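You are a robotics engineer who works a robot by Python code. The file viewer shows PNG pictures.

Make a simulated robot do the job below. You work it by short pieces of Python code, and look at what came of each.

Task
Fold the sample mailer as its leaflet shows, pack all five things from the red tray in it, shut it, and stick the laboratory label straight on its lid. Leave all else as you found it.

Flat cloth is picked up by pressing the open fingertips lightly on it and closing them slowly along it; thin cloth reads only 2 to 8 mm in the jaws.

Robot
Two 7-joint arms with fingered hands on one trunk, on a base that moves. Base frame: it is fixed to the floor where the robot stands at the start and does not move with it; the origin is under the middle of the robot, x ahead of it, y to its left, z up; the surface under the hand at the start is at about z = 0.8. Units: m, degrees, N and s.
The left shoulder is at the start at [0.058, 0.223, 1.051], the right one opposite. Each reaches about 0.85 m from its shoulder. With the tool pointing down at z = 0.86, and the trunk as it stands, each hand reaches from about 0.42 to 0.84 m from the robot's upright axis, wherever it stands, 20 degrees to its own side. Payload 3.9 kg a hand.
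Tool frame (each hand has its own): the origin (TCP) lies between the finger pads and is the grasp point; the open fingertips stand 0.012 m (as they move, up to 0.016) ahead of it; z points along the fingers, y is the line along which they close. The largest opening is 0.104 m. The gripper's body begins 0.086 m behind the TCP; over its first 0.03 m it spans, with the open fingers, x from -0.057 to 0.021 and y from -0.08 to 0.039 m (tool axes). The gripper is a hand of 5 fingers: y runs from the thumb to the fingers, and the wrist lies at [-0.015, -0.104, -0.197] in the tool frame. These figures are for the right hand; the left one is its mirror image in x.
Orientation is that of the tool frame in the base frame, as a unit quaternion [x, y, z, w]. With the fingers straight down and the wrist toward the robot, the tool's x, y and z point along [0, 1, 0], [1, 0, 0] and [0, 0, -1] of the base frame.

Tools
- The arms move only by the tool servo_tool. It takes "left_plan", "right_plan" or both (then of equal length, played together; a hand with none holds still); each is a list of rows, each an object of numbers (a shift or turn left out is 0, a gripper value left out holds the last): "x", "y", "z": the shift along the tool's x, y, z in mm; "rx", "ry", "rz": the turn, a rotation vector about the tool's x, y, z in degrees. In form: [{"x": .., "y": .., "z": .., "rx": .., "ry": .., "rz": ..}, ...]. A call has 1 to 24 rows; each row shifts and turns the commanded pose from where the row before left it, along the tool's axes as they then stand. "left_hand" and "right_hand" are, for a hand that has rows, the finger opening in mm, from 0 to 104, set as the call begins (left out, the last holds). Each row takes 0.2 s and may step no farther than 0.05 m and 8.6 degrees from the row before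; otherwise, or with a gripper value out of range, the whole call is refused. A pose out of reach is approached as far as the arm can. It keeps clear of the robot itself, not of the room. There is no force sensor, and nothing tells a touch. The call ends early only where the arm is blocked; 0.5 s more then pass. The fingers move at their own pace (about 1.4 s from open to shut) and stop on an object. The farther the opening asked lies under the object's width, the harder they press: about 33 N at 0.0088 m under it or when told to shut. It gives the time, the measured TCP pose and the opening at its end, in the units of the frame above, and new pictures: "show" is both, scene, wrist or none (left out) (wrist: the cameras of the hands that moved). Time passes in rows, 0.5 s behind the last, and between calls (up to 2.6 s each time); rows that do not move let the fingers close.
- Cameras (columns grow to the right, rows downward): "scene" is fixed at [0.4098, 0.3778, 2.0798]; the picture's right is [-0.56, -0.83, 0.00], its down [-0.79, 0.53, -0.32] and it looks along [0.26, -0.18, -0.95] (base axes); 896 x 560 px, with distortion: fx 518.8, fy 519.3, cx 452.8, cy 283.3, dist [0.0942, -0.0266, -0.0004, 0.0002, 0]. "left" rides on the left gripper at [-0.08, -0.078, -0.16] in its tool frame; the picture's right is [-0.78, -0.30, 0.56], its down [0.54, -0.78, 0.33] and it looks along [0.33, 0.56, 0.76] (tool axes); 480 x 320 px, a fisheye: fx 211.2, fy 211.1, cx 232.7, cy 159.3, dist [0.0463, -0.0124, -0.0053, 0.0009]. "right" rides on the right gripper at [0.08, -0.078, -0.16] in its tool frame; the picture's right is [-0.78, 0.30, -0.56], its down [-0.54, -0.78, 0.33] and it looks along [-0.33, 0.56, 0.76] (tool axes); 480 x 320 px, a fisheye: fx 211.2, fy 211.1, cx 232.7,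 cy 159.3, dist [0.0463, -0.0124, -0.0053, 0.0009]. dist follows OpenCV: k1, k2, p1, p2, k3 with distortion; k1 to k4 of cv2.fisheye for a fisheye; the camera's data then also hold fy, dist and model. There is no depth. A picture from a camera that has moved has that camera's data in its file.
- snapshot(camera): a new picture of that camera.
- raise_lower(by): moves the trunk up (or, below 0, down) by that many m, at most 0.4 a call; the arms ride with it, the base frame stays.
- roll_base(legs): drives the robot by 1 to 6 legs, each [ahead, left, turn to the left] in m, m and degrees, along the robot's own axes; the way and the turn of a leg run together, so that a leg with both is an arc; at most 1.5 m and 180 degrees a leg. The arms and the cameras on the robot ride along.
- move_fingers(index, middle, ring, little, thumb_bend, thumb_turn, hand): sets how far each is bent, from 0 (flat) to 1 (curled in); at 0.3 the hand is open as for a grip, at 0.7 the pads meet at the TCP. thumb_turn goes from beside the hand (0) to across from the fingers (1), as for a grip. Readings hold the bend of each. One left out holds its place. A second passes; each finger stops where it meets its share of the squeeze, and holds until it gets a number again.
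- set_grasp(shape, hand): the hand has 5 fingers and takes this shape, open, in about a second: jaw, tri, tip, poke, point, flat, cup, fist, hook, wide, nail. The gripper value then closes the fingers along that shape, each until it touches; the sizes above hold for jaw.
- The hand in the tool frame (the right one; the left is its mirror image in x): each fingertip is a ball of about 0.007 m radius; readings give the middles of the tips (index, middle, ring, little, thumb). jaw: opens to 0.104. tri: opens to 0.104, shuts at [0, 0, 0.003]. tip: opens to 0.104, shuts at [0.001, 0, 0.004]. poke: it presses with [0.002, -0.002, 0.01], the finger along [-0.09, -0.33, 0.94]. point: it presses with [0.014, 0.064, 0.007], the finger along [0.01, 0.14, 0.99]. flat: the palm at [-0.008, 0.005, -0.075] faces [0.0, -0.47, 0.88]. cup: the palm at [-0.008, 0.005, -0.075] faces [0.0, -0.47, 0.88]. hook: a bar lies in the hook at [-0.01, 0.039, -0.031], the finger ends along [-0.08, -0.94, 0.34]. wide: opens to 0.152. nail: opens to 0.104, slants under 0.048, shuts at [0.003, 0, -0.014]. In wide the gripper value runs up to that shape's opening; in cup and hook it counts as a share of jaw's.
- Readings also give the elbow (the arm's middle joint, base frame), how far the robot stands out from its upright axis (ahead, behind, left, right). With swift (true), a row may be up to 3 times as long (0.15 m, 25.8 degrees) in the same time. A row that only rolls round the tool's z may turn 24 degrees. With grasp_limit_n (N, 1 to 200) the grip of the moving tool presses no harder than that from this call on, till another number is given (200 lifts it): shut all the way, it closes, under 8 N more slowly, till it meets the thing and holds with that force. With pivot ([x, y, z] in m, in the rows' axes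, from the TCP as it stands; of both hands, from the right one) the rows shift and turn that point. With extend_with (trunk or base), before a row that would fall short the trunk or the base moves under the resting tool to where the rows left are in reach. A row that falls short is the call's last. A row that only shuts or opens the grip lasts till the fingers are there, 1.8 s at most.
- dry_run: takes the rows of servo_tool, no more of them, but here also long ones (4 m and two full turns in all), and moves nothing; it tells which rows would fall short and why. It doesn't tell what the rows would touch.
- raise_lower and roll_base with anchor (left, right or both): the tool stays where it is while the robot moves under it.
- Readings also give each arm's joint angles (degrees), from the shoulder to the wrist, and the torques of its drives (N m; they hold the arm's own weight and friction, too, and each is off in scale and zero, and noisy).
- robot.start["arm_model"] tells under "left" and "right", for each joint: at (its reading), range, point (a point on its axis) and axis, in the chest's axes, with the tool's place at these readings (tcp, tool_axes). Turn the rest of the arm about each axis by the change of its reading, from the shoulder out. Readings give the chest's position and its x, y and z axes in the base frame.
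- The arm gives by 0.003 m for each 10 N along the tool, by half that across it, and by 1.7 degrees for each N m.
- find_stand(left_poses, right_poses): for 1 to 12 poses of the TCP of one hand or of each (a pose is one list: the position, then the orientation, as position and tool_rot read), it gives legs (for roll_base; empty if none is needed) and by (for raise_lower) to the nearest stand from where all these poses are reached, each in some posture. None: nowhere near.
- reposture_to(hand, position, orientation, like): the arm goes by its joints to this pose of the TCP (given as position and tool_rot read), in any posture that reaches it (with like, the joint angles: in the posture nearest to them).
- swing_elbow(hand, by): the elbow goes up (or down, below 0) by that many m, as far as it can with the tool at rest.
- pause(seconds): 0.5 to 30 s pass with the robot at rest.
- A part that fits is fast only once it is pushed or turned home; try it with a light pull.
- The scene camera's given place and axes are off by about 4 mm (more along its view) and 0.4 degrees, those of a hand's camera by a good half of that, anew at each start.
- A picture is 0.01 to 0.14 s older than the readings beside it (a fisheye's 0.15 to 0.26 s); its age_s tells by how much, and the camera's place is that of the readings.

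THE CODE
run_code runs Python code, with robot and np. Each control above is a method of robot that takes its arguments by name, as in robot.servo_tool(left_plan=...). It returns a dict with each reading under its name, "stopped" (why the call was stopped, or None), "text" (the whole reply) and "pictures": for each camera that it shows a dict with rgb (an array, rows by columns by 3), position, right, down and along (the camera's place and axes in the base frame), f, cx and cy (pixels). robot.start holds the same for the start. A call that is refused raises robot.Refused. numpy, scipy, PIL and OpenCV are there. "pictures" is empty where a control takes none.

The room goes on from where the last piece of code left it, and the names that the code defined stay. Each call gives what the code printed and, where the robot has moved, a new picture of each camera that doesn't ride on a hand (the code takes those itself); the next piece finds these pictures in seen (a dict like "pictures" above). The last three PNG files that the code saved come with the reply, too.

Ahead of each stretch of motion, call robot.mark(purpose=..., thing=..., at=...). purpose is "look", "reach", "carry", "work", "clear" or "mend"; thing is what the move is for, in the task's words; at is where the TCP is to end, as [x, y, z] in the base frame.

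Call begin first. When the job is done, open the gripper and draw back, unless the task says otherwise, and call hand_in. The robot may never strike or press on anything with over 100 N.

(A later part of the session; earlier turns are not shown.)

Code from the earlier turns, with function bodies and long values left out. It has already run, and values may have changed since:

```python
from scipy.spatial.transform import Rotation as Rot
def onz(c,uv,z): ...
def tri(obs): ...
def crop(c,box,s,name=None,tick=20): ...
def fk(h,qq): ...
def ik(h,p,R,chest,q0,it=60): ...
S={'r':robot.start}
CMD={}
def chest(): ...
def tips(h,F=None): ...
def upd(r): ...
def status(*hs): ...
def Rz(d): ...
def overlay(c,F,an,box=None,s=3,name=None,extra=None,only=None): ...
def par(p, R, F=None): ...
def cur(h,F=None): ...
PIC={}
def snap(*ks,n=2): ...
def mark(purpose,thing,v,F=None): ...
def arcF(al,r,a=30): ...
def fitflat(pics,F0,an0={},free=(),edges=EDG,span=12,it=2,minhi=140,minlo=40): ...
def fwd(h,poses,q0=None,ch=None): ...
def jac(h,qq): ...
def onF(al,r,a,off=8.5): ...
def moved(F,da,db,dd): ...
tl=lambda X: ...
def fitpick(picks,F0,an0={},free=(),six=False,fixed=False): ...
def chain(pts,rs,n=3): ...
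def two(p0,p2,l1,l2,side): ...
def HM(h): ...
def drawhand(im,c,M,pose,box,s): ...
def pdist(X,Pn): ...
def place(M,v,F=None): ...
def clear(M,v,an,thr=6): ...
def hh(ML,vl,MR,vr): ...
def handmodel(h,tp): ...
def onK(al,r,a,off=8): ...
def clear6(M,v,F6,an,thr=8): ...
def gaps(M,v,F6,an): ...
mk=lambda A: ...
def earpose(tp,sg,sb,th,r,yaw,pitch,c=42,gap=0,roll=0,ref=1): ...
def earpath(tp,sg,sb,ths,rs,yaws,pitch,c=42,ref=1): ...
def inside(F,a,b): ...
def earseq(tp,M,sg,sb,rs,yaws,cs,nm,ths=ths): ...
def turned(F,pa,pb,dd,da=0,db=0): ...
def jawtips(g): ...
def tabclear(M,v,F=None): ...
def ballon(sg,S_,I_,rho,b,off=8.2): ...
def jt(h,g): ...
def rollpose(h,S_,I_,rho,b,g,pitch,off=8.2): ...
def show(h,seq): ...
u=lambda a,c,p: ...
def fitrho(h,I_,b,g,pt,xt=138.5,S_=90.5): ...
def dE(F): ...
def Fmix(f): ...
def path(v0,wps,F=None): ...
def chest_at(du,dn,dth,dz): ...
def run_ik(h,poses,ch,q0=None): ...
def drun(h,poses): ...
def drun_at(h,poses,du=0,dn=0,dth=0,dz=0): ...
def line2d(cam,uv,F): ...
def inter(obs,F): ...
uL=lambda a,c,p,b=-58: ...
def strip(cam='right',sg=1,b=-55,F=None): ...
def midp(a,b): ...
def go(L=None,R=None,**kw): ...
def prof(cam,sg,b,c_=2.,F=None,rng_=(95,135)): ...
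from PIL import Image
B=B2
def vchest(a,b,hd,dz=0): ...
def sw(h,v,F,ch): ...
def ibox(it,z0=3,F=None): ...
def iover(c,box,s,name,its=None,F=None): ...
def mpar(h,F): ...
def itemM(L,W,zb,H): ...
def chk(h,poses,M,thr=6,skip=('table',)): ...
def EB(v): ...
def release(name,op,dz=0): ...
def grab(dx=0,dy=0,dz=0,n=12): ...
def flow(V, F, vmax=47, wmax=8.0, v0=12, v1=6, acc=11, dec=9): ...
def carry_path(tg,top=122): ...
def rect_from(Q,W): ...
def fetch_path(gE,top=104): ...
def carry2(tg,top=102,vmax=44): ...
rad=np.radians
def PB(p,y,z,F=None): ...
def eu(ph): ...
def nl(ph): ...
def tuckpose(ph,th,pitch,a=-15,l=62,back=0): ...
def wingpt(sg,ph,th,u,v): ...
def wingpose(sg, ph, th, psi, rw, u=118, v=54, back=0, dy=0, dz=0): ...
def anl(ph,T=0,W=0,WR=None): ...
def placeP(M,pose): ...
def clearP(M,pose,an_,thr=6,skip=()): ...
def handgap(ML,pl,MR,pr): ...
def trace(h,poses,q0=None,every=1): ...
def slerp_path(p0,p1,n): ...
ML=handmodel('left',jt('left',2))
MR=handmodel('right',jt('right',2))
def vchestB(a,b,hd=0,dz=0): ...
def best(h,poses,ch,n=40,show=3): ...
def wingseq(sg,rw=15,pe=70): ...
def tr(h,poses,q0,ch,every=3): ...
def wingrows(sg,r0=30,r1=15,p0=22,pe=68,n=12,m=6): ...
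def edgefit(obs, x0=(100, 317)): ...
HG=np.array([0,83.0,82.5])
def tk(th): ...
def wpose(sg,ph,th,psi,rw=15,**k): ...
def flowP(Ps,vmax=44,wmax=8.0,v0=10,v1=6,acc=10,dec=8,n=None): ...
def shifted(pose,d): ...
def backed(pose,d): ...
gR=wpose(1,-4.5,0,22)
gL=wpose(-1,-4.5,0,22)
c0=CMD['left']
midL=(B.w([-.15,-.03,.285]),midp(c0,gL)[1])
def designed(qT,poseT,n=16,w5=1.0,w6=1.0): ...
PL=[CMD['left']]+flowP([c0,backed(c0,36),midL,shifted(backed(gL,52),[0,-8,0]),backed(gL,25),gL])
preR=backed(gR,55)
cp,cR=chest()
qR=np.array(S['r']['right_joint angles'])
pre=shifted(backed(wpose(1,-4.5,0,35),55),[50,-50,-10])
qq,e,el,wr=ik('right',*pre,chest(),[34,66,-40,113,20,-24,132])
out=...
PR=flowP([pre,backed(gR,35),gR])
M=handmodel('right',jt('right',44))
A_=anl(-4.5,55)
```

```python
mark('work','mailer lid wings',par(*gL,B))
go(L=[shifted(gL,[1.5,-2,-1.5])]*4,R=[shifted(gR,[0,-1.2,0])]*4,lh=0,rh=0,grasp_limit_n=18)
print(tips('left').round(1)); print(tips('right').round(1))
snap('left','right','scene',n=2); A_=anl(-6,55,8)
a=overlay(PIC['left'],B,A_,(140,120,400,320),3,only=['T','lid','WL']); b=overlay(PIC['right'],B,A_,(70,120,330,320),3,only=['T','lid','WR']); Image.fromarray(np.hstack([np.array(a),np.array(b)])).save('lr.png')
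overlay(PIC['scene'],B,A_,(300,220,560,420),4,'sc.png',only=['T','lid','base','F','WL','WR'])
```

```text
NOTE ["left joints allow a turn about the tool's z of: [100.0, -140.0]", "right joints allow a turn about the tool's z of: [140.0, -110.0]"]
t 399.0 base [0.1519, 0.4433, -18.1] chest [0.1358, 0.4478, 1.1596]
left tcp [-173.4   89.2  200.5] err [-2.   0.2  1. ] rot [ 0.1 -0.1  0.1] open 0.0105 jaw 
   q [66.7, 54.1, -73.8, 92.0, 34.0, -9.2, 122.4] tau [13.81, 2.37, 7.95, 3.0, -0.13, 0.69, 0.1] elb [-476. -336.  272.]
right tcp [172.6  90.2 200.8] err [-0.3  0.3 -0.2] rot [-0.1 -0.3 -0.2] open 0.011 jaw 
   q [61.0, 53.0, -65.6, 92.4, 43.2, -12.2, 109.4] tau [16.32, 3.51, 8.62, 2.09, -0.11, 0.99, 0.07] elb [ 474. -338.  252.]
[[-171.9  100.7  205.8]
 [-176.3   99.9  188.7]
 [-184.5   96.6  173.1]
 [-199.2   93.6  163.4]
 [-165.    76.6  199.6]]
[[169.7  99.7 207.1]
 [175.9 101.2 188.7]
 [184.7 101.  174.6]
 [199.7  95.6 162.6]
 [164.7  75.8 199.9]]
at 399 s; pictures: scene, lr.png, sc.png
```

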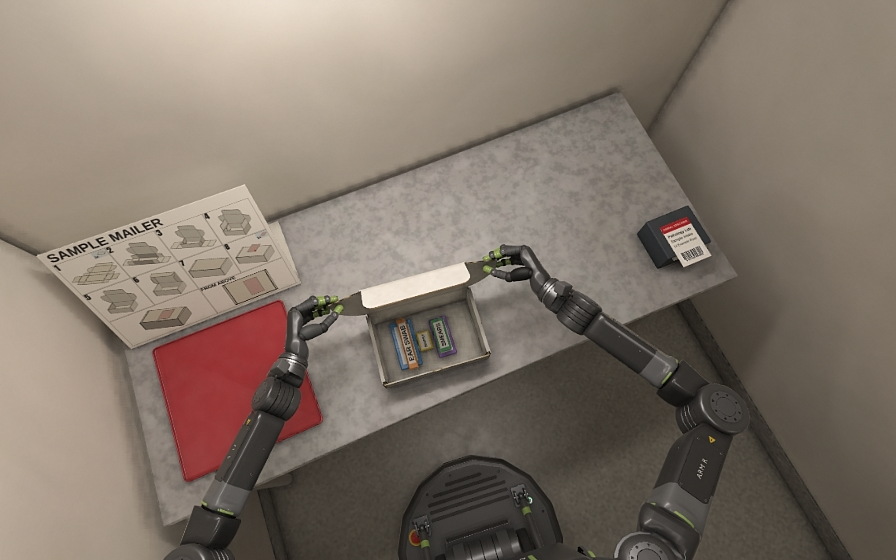

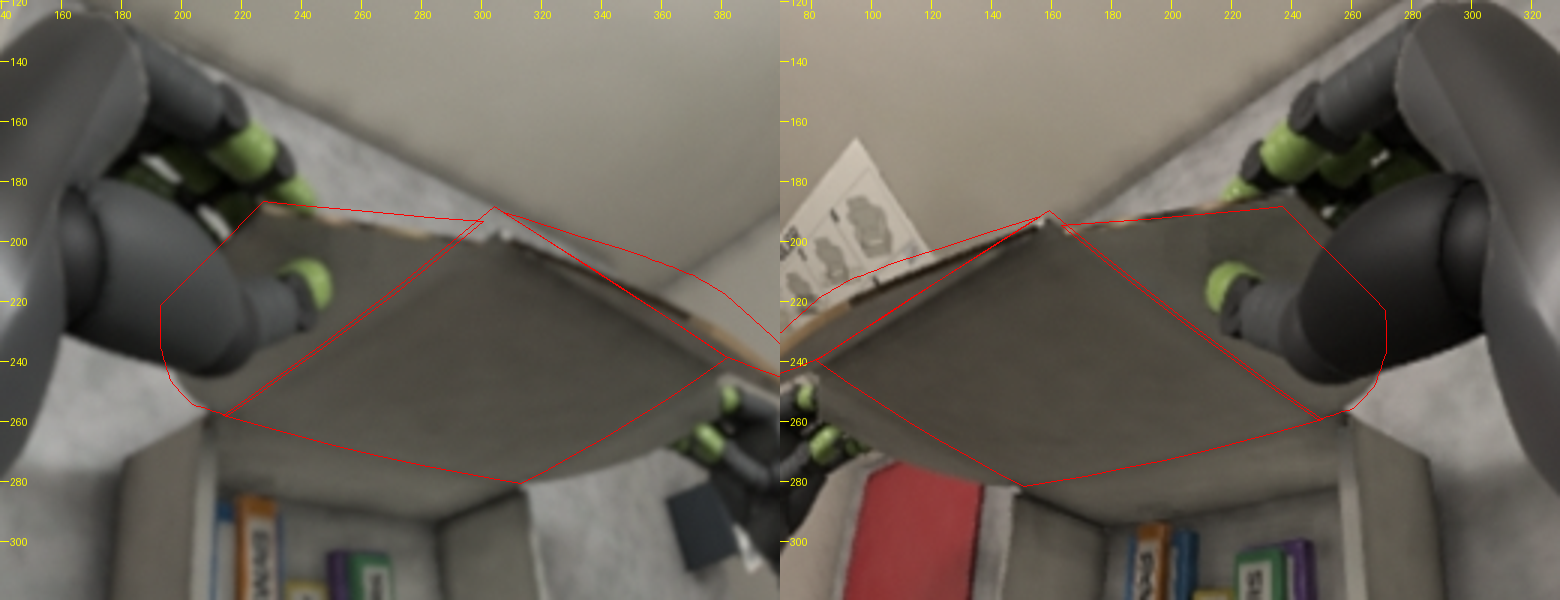

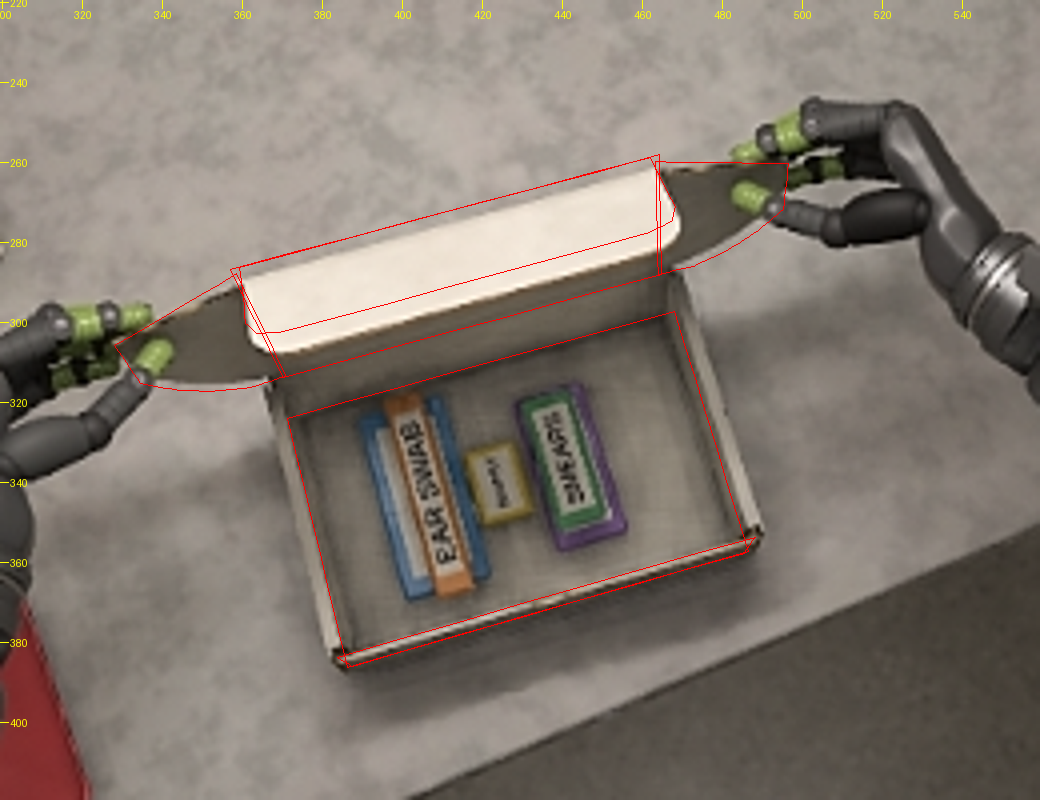

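```python
def wp(sg,ph,th,psi,rw=15,**k): return wingpose(sg,ph,th,psi,rw,u=118,v=53,**k)
ths=[5,13,22,31,40,49,58,67,76,84,91,97]
seq=[(np.interp(t,[0,30,97],[-4.5,-9,-9]),t,np.interp(t,[0,30,60,97],[24,41,56,68])) for t in ths]
PL=[wp(-1,*s) for s in seq]; PR=[wp(1,*s) for s in seq]
mark('work','mailer lid wings',par(*PL[-1],B))
go(L=PL,R=PR)
print(tips('left').round(1)); print(tips('right').round(1))
snap('left','right','scene',n=2); A_=anl(-9,55,97)
a=overlay(PIC['left'],B,A_,(120,100,440,320),2.6,only=['T','lid','WL','WR']); b=overlay(PIC['right'],B,A_,(30,100,350,320),2.6,only=['T','lid','WR','WL']); Image.fromarray(np.hstack([np.array(a),np.array(b)])).save('lr.png')
overlay(PIC['scene'],B,A_,(320,230,540,410),5,'sc.png',only=['T','lid','base','F','WL','WR'])
```

```text
NOTE ["left joints allow a turn about the tool's z of: [220.0, -110.0]", "right joints allow a turn about the tool's z of: [100.0, -220.0]"]
t 402.2 base [0.1519, 0.4433, -18.1] chest [0.1357, 0.448, 1.1595]
left tcp [-117.4   47.6  209.4] err [-6.7  1.   1.3] rot [-1.3 -0.2 -0.6] open 0.0002 jaw 
   q [43.6, 22.0, -51.1, 111.0, -25.8, -86.6, 144.4] tau [13.26, -6.31, 1.54, 7.82, -0.05, 2.51, -0.02] elb [-332. -314.  129.]
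right tcp [116.5  46.1 207.8] err [ 5.8 -0.4 -0.3] rot [-1.3  0.   0.3] open 0.0002 jaw 
   q [37.9, 17.0, -44.0, 110.8, -30.5, -83.3, 137.7] tau [14.6, -4.78, 1.31, 6.05, 0.28, 2.42, 0.08] elb [ 306. -329.  103.]
[[-119.6   55.6  215.1]
 [-122.    49.2  198.1]
 [-121.    41.3  183.7]
 [-127.    27.2  171.1]
 [-107.6   47.6  211.2]]
[[119.7  53.8 214.1]
 [120.1  47.4 196.6]
 [119.6  39.  181.1]
 [130.   26.7 170.8]
 [107.1  45.  208.9]]
at 402 s; pictures: scene, lr.png, sc.png
```

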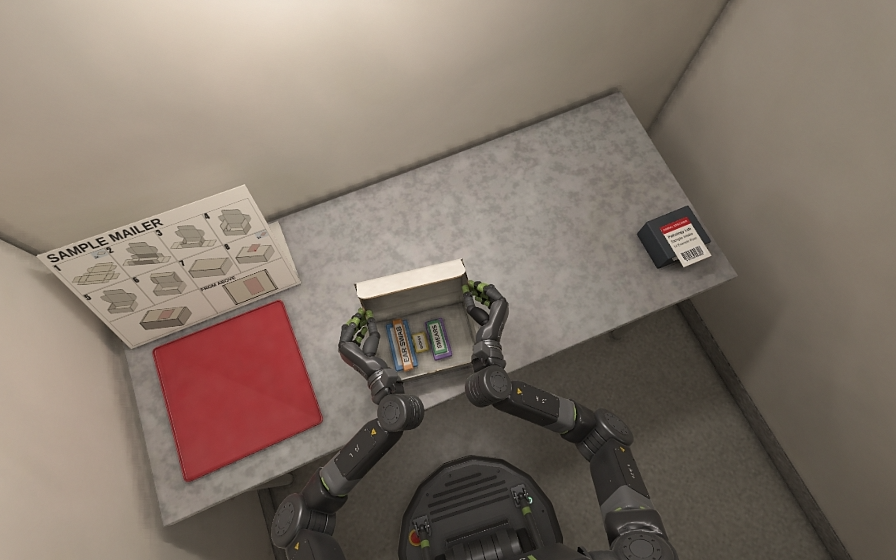

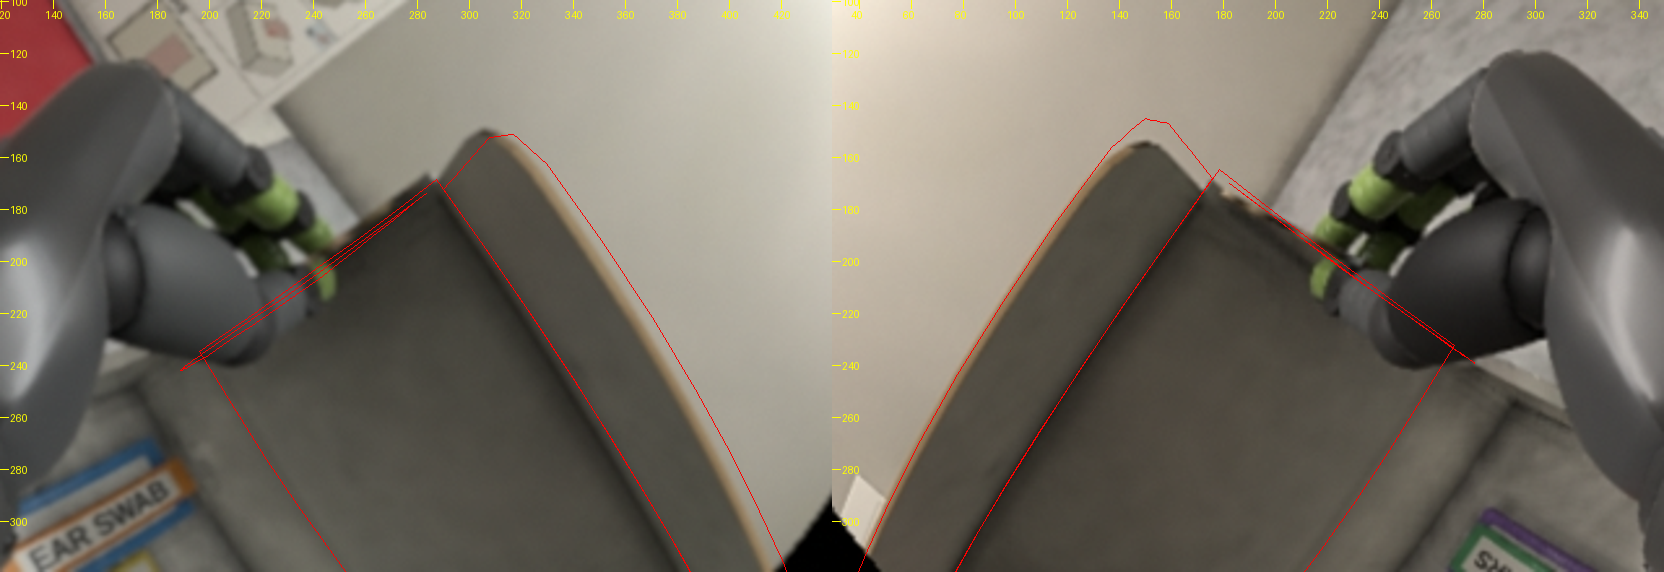

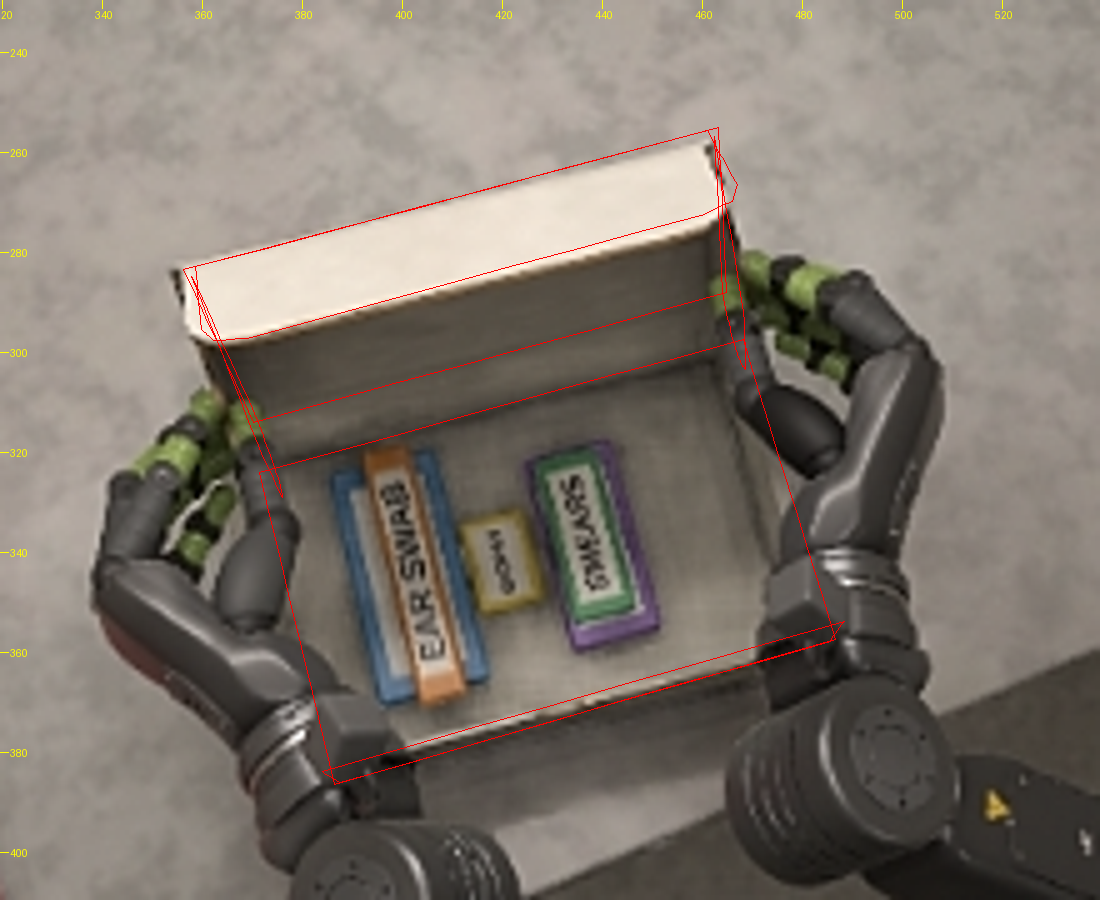

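```python
snap('left','right','scene',n=5)
crop(PIC['scene'],(335,245,505,395),7,'sc.png',tick=5)
crop(PIC['left'],(120,130,340,320),6,'l.png',tick=10); crop(PIC['right'],(130,130,350,320),6,'r.png',tick=10)
```

```text
at 402 s; pictures: sc.png, l.png, r.png
```

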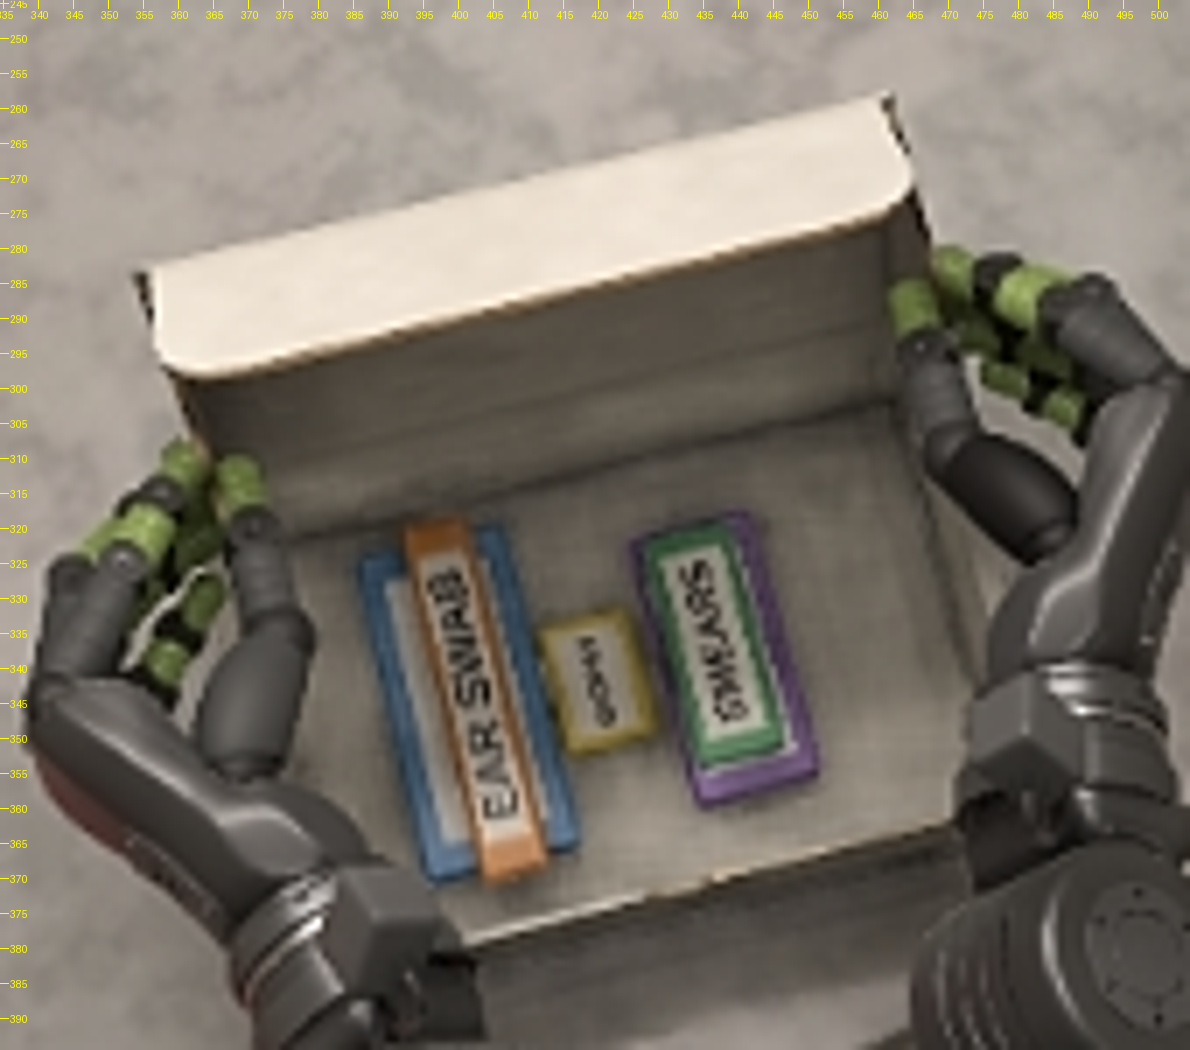

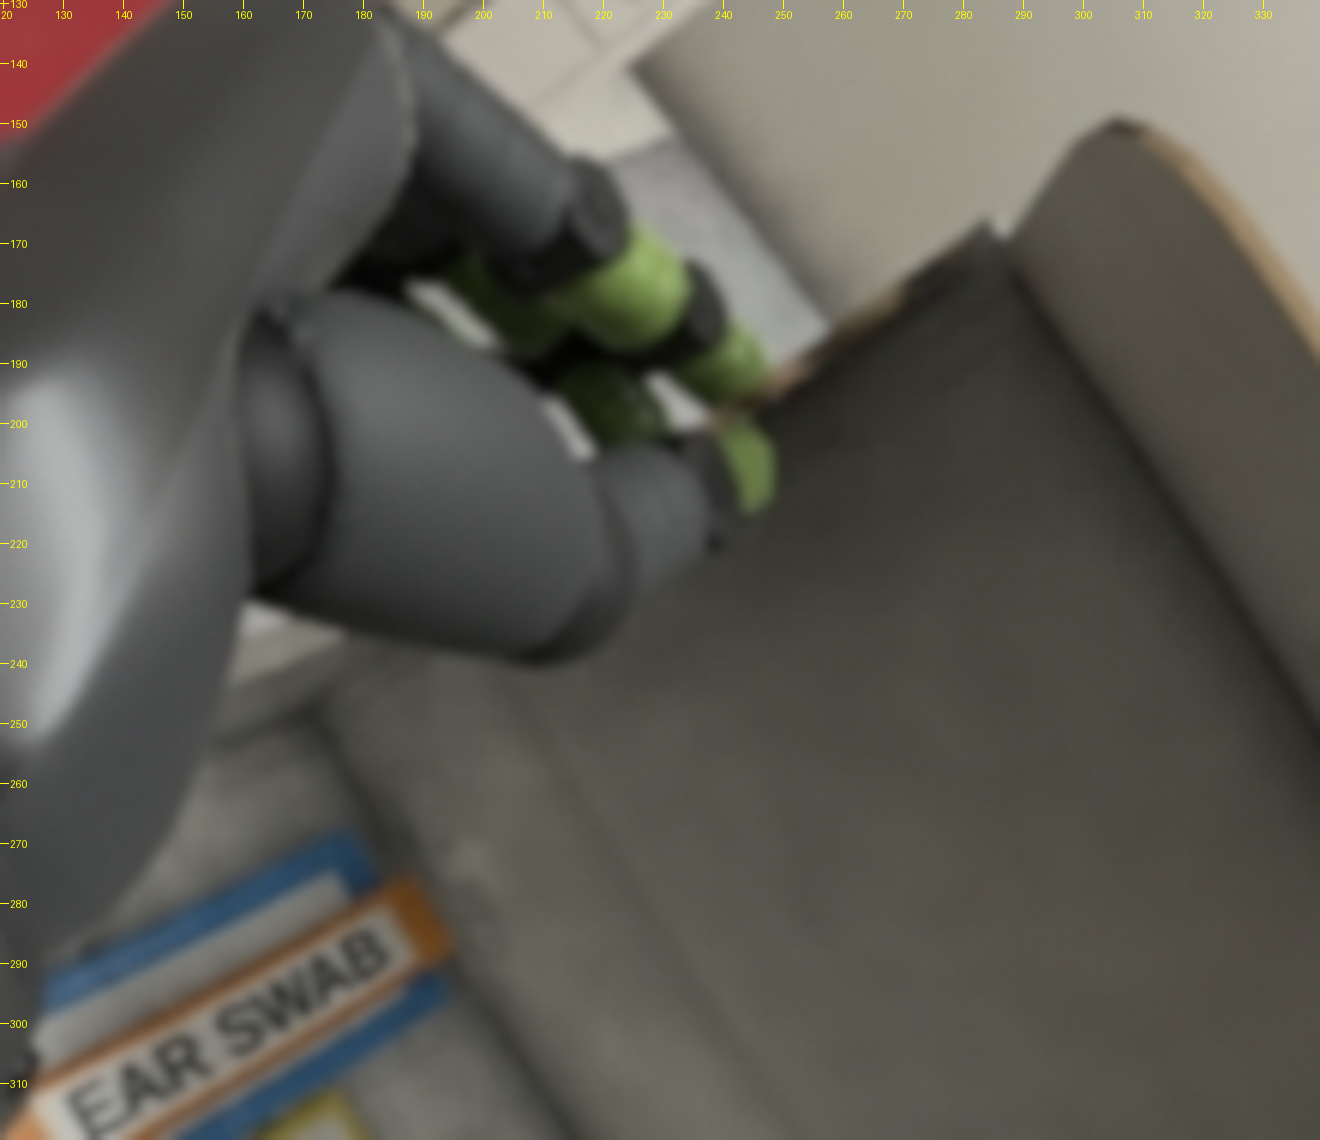

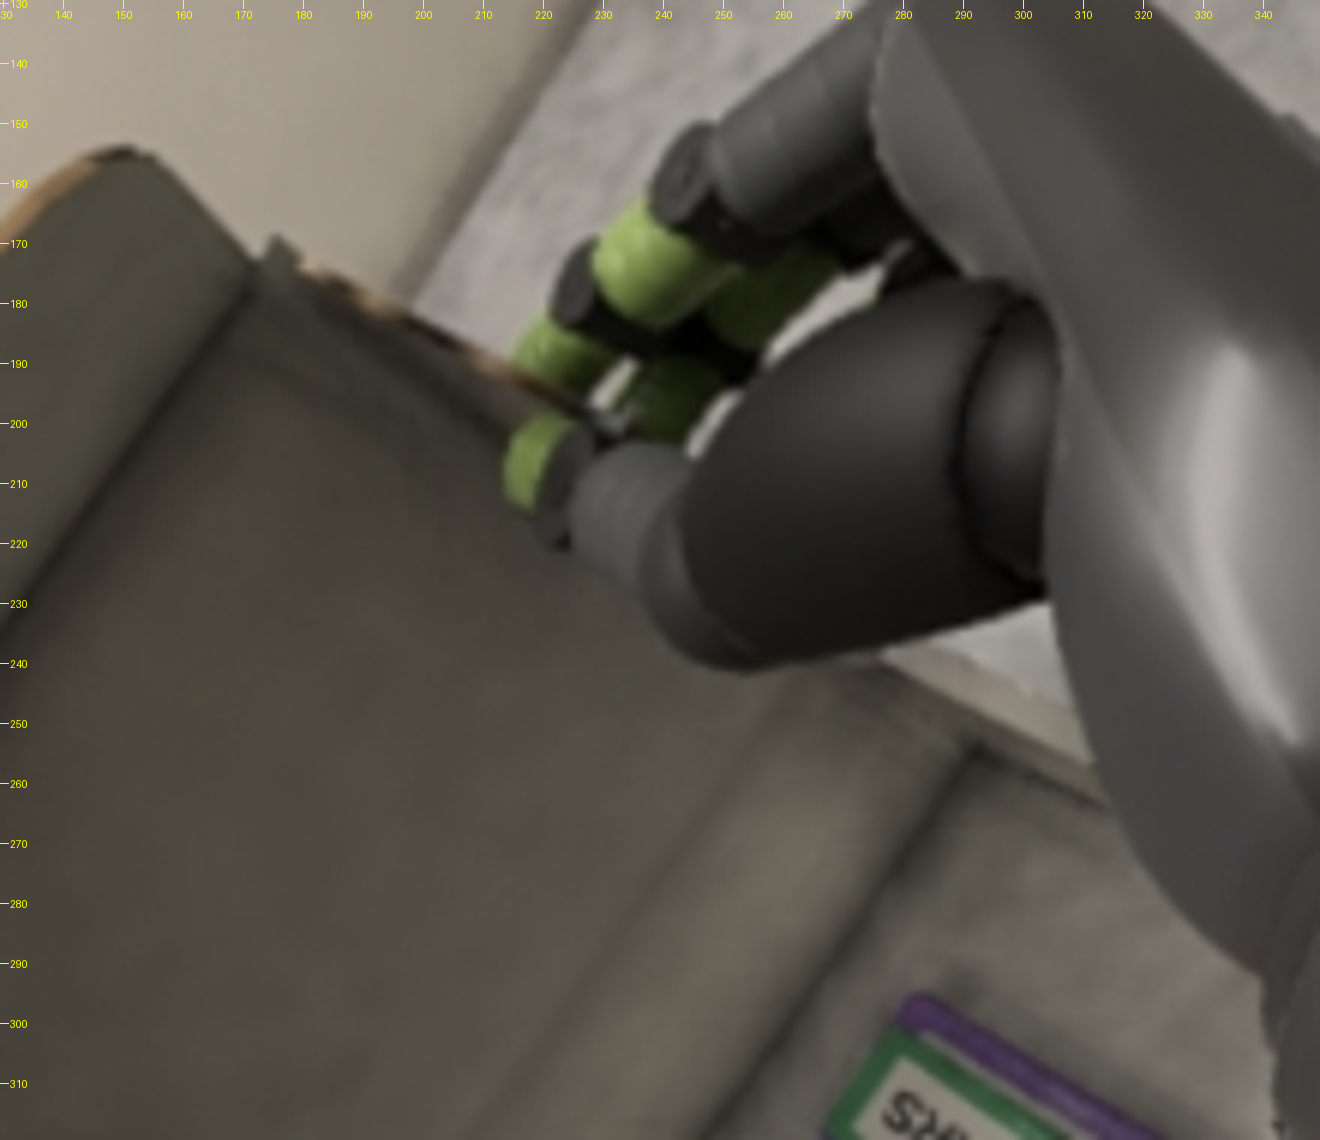

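```python
s=PIC['scene']
A0=B.l(onz(s,[(389.5,323.5),(401.3,369.8),(445,315),(456.3,352.3),(439.3,357)],B.o[2]+.016))[:,:2]*1000
A1=B.l(onz(s,[(385.5,323.8),(395.8,370.3),(441.3,317.3),(451.3,354.8),(434.3,359.7)],B.o[2]+.016))[:,:2]*1000
def rigid(A0,A1):
    a,b=A0-A0.mean(0),A1-A1.mean(0); t=np.arctan2(np.cross(a,b).sum(),(a*b).sum()); R_=np.array([[np.cos(t),-np.sin(t)],[np.sin(t),np.cos(t)]]); d=A1.mean(0)-R_@A0.mean(0); return d,np.degrees(t),np.abs(A0@R_.T+d-A1).max()
d,t,e=rigid(A0,A1); print(d,t,e); B1=moved(B,d[0],d[1],t)
for c,uv in (('left',(171.5,248)),('right',(292,253.5)),('scene',(461.5,302))): print(c,(B1.l(onz(PIC[c],[uv],B.o[2]+.003))*1000).round(1))
X,r=tri([(PIC['left'],(284,166)),(s,(353.8,283.3))]); print((B1.l(X)*1000).round(1),r)
X,r=tri([(PIC['right'],(175.7,168.5)),(s,(461.7,257.8))]); print((B1.l(X)*1000).round(1),r)
print(tips('left',B1).round(1)[[0,1,4]]); print(tips('right',B1).round(1)[[0,1,4]])
print(cur('left',B1).round(1),cur('right',B1).round(1))
```

```text
[-11.8503  -1.0935] -1.9996509428087113 1.4384837220475575
left [[-114.9   80.     3. ]]
right [[120.6  84.1   3. ]]
scene [[117.1  78.6   3. ]]
[-115.   108.   237.9] [array([-0.1, -0.1]), array([ 0.1, -0. ])]
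[120.5 107.  243.1] [array([ 0.2, -0.3]), array([-0.2,  0. ])]
[[-109.6   53.   215.1]
 [-111.8   46.4  198.1]
 [ -97.4   45.3  211.2]]
[[129.5  59.4 214.1]
 [130.2  53.1 196.6]
 [117.2  50.2 208.9]]
[-100.5   44.2  208.1   70.    -0.   -75. ] [120.8  51.9 208.1 -66.    0.   75. ]
at 402 s; pictures: none, as the robot has not moved
```

```python
Bprev=B; B=moved(B1,2,0,0)
base={h:(B.l(CMD[h][0])*1000,CMD[h][1]) for h in ('left','right')}
pin={h:(lambda T:(T[4]+(T[0]*.6+T[1]*.4))/2)(tips(h)) for h in base}; print(pin,base['left'][0],base['right'][0])
def tiltpose(h,dph,da,dr=0,dpsi=0):
    p0,R0=base[h]; r=pin[h]-HG; t=rad(dph); rr=np.hypot(r[1],r[2]); k=(rr-dr)/rr
    r2=np.array([r[0],k*(r[1]*np.cos(t)-r[2]*np.sin(t)),k*(r[1]*np.sin(t)+r[2]*np.cos(t))])
    return B.w((p0+r2-r+[da,0,0])/1000),Rot.from_euler('z',dpsi,degrees=True).as_matrix()@R0
st=[(0,.35,0),(1,.75,.5),(4,1,1.5),(9,1,2),(15,1,2),(21,1,2),(27,1,2),(32,1,2)]
PL=[tiltpose('left',d,-2*f,dr,-1*f) for d,f,dr in st]; PR=[tiltpose('right',d,-10.3*f,dr,-3*f) for d,f,dr in st]
print(handgap(ML,PL[-1],MR,PR[-1]))
mark('work','mailer lid',par(*PR[-1],B))
go(L=PL,R=PR,grasp_limit_n=12)
print(tips('left').round(1)); print(tips('right').round(1))
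snap('left','right','scene',n=3); A_=anl(23,55,97,95)
a=overlay(PIC['left'],B,A_,(100,60,440,320),2.4,only=['T','lid','WL','WR']); b=overlay(PIC['right'],B,A_,(30,60,370,320),2.4,only=['T','lid','WR','WL']); Image.fromarray(np.hstack([np.array(a),np.array(b)])).save('lr.png')
overlay(PIC['scene'],B,A_,(320,250,540,430),5,'sc.png',only=['T','lid','base','F','WL','WR'])
```

```text
{'left': array([-105.9485,   47.8352,  209.7695]), 'right': array([121.5162,  53.5473, 208.0214])} [-102.4868   44.1606  208.1306] [118.8483  51.8884 208.1306]
66
NOTE ["left joints allow a turn about the tool's z of: [220.0, -100.0]", "right joints allow a turn about the tool's z of: [70.0, -360.0]"]
t 404.5 base [0.1519, 0.4433, -18.1] chest [0.1336, 0.4492, 1.159]
left tcp [-108.4  -18.3  173.5] err [-3.9 -1.9  4.7] rot [-1.2 -0.8 -0.3] open 0.0002 jaw 
   q [34.7, 26.6, -55.0, 120.3, -32.7, -88.5, 148.4] tau [7.9, -2.95, 0.5, 6.48, 0.59, 1.5, -0.26] elb [-331. -368.  105.]
right tcp [114.   -9.7 175.2] err [ 5.5 -0.9  3.2] rot [-0.9  0.6  0.2] open 0.0002 jaw 
   q [29.7, 16.2, -49.4, 117.2, -41.3, -89.1, 141.3] tau [9.04, -2.55, 0.6, 3.77, 1.0, 1.53, -0.29] elb [ 320. -352.   79.]
[[-112.3   -9.7  179.7]
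 [-112.9  -15.9  163.1]
 [-111.9  -24.3  147.7]
 [-117.7  -38.4  134.9]
 [-100.   -19.6  173. ]]
[[117.9  -2.  179.6]
 [118.7  -4.8 163.3]
 [119.8 -16.2 149. ]
 [127.2 -28.9 137.9]
 [104.4 -11.  173.1]]
at 405 s; pictures: scene, lr.png, sc.png
```

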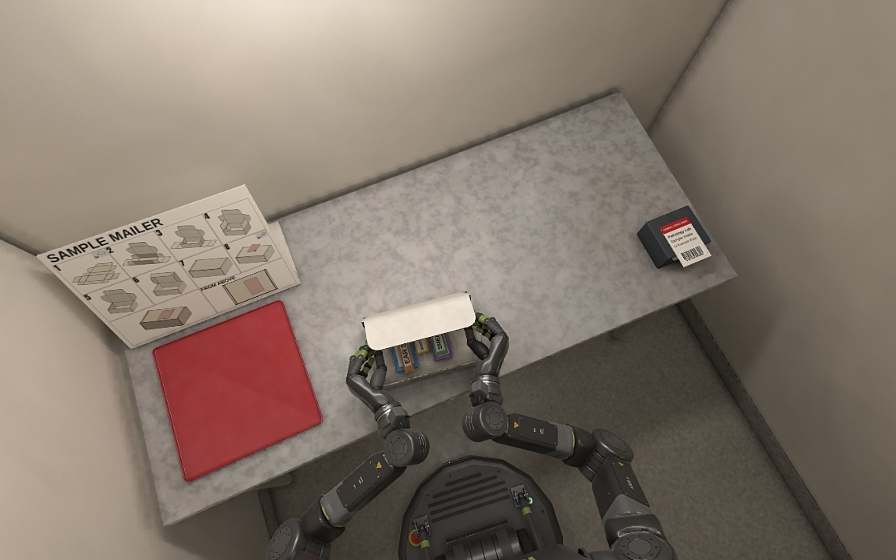

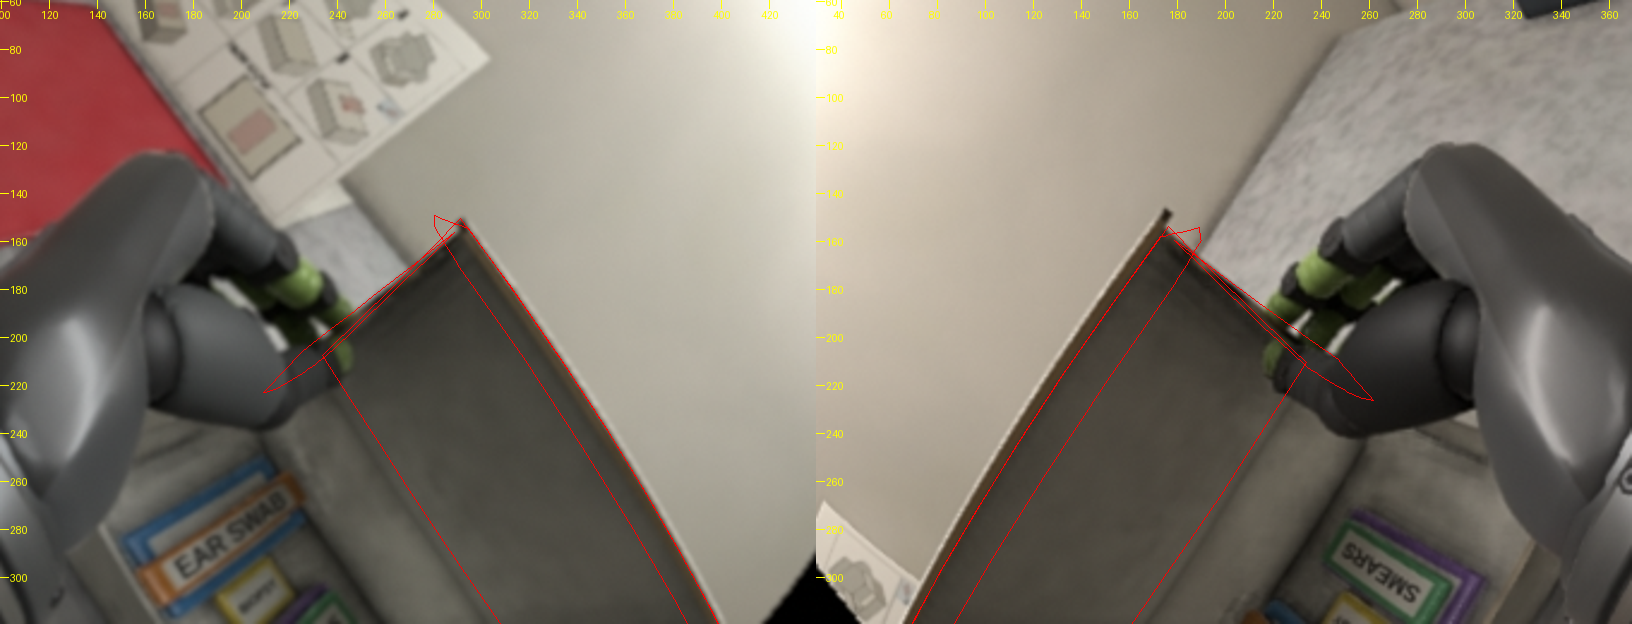

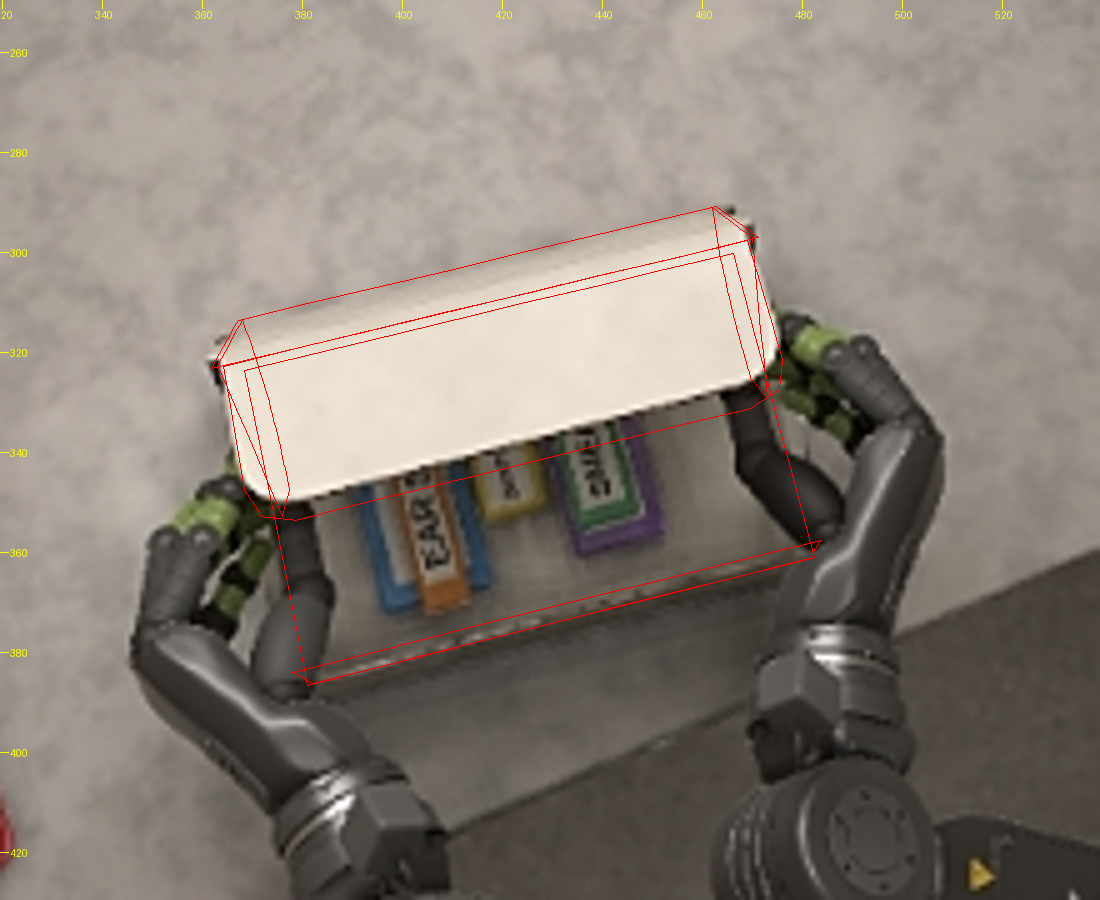

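```python
st=[(38,0),(44,.1),(49,.4),(53,.8),(54,1)]
PL=[tiltpose('left',d,-2-10*f,1,-1+3*f) for d,f in st]; PR=[tiltpose('right',d,-10.3+7*f,1,-3-3*f) for d,f in st]
print(handgap(ML,PL[-1],MR,PR[-1]),clearP(ML,PL[-1],anl(44,55,88),12,skip=('WL',)),clearP(MR,PR[-1],anl(44,55,88),12,skip=('WR',)))
mark('work','mailer lid',par(*PR[-1],B))
go(L=PL,R=PR,grasp_limit_n=10)
print(tips('left').round(1)); print(tips('right').round(1))
snap('left','right','scene',n=3); A_=anl(43,55,88,88)
a=overlay(PIC['left'],B,A_,(100,60,440,320),2.4,only=['T','lid','WL','WR']); b=overlay(PIC['right'],B,A_,(30,60,370,320),2.4,only=['T','lid','WR','WL']); Image.fromarray(np.hstack([np.array(a),np.array(b)])).save('lr.png')
overlay(PIC['scene'],B,A_,(320,250,540,430),5,'sc.png',only=['T','lid','SL','SR'])
```

```text
60 [('f2', 'SL', 8), ('f2', 'IL', 8), ('f3', 'SL', -3), ('f3', 'IL', 1)] [('f3', 'SR', 2), ('f3', 'IR', 6)]
NOTE ["left joints allow a turn about the tool's z of: [360.0, -100.0]", "right joints allow a turn about the tool's z of: [70.0, -220.0]"]
t 406.0 base [0.1519, 0.4433, -18.1] chest [0.135, 0.4504, 1.1584]
left tcp [-117.8  -45.   129.5] err [-3.3 -1.6  2.6] rot [-0.3 -0.3  0. ] open 0.0002 jaw 
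   q [28.6, 28.2, -57.9, 120.4, -39.1, -88.9, 153.6] tau [7.94, 0.0, 3.27, 5.98, -0.44, 0.54, -0.07] elb [-338. -397.   92.]
right tcp [117.1 -38.3 135.4] err [ 1.5 -1.7  3.2] rot [-0.4  0.4  0.3] open 0.0001 jaw 
   q [23.9, 17.0, -52.7, 117.1, -47.7, -90.3, 146.6] tau [9.54, -1.06, 3.04, 4.67, -0.26, 0.83, -0.11] elb [ 330. -384.   65.]
[[-119.8  -38.3  134.2]
 [-120.3  -43.7  117.8]
 [-122.9  -50.7  103.4]
 [-126.6  -65.7   91.1]
 [-108.2  -44.5  130.1]]
[[119.9 -31.5 139.4]
 [120.6 -36.4 124.1]
 [122.5 -45.3 109.2]
 [129.3 -58.3  98.2]
 [106.5 -38.6 134.5]]
at 406 s; pictures: scene, lr.png, sc.png
```

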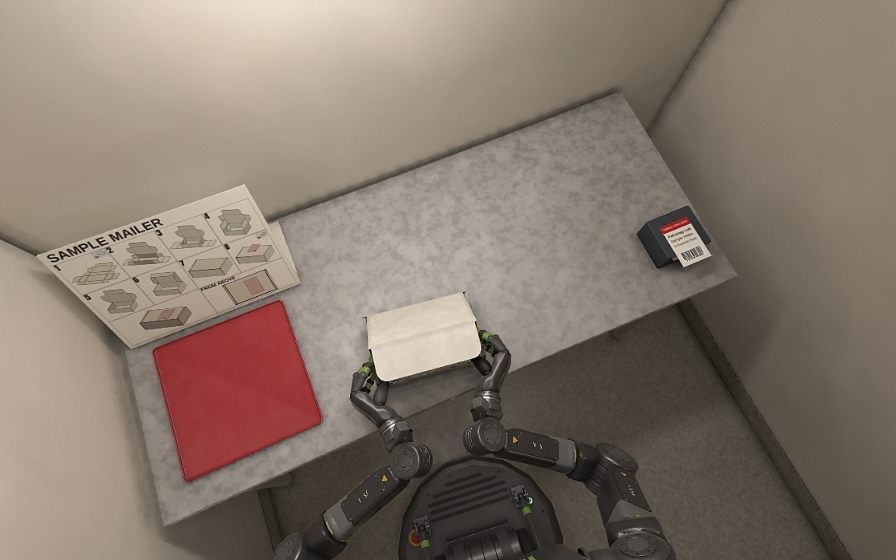

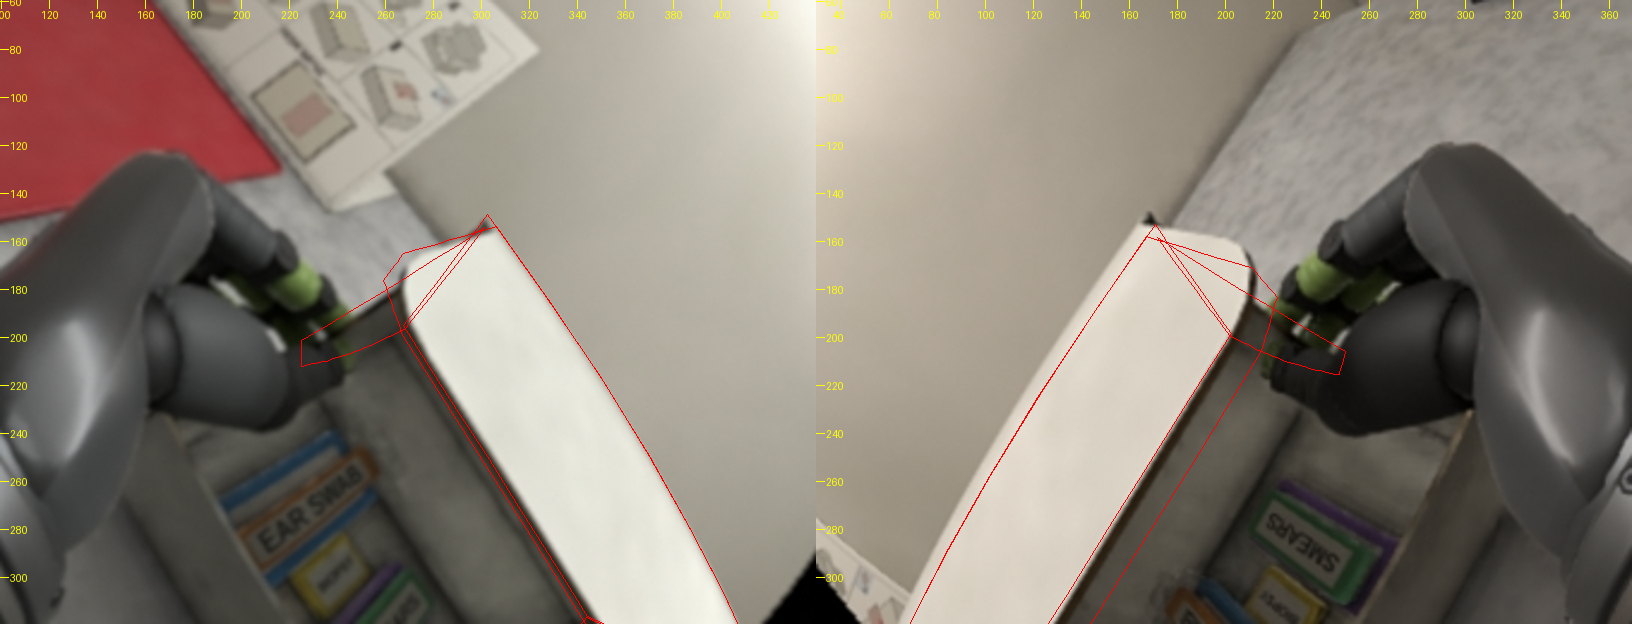

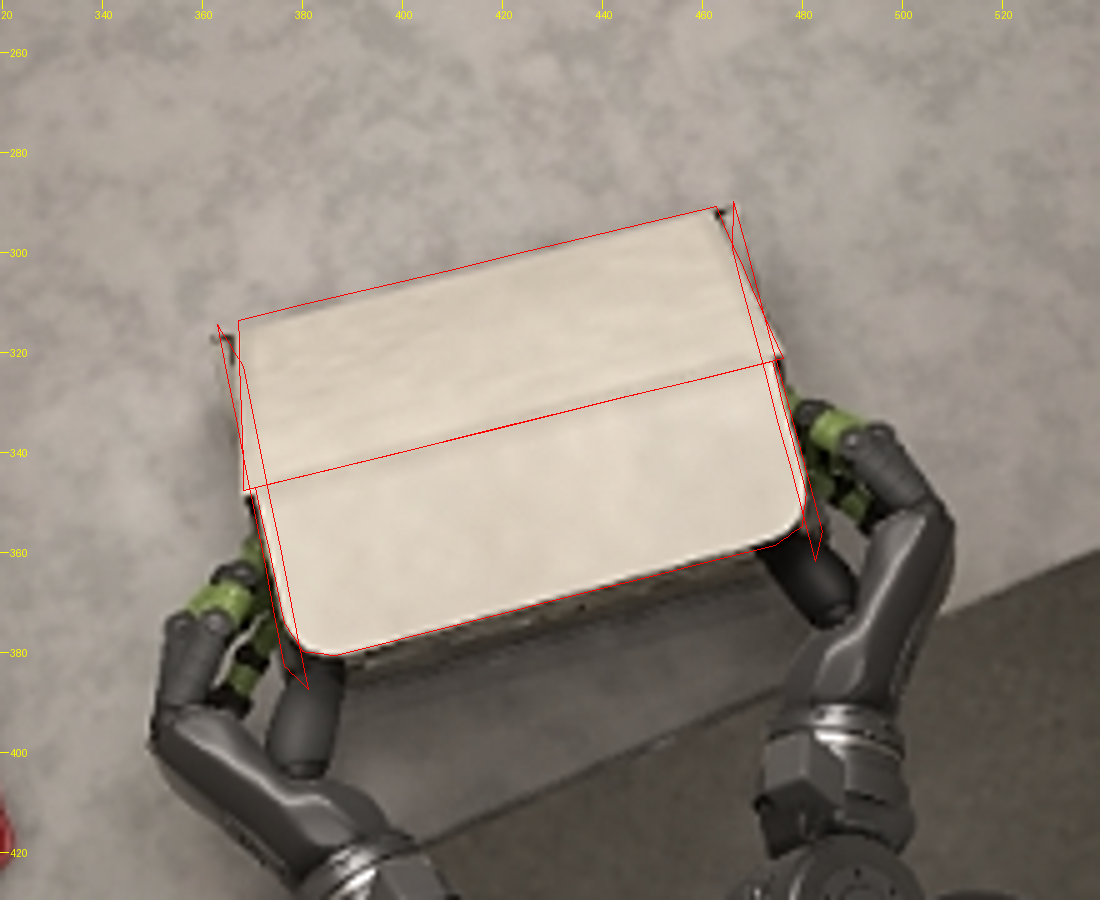

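```python
crop(PIC['scene'],(350,280,495,395),8,'sc.png',tick=5)
F_,a_=fitpick([('scene','lid',0,(367,315.7)),('scene','lid',3,(462.7,292)),('scene','lid',1,(368.3,348.3)),('scene','lid',2,(475.5,320.5)),('left','lid',1,(301,152)),('right','lid',2,(168.3,147.5))],B,anl(43,55,88,88),free=('lid',))
print(a_['lid']+a_['K']-90)
Bk=B; B=F_
print('tip',edgefit([(PIC['scene'],(400,376.3)),(PIC['scene'],(460,361.3)),(PIC['left'],(300,249)),(PIC['left'],(330,300)),(PIC['right'],(170,253)),(PIC['right'],(140,305))],(-100,190)))
a=crop(PIC['left'],(200,120,400,320),4,tick=10); b=crop(PIC['right'],(70,120,270,320),4,tick=10); Image.fromarray(np.hstack([np.array(a),np.array(b)])).save('lr.png')
```

```text
pose [ 0.7 -3.1  1.2  0.   0.   0. ] deg -19.2 {'lid': 43.1} res [0.3 0.7 0.7 1.1 2.8 3.4]
41.69303580260001
tip (array([-92.5, 188.9]), array([ 1.1,  2.5,  3.6,  6. , -5.7, -4.2]))
at 406 s; pictures: sc.png, lr.png
```

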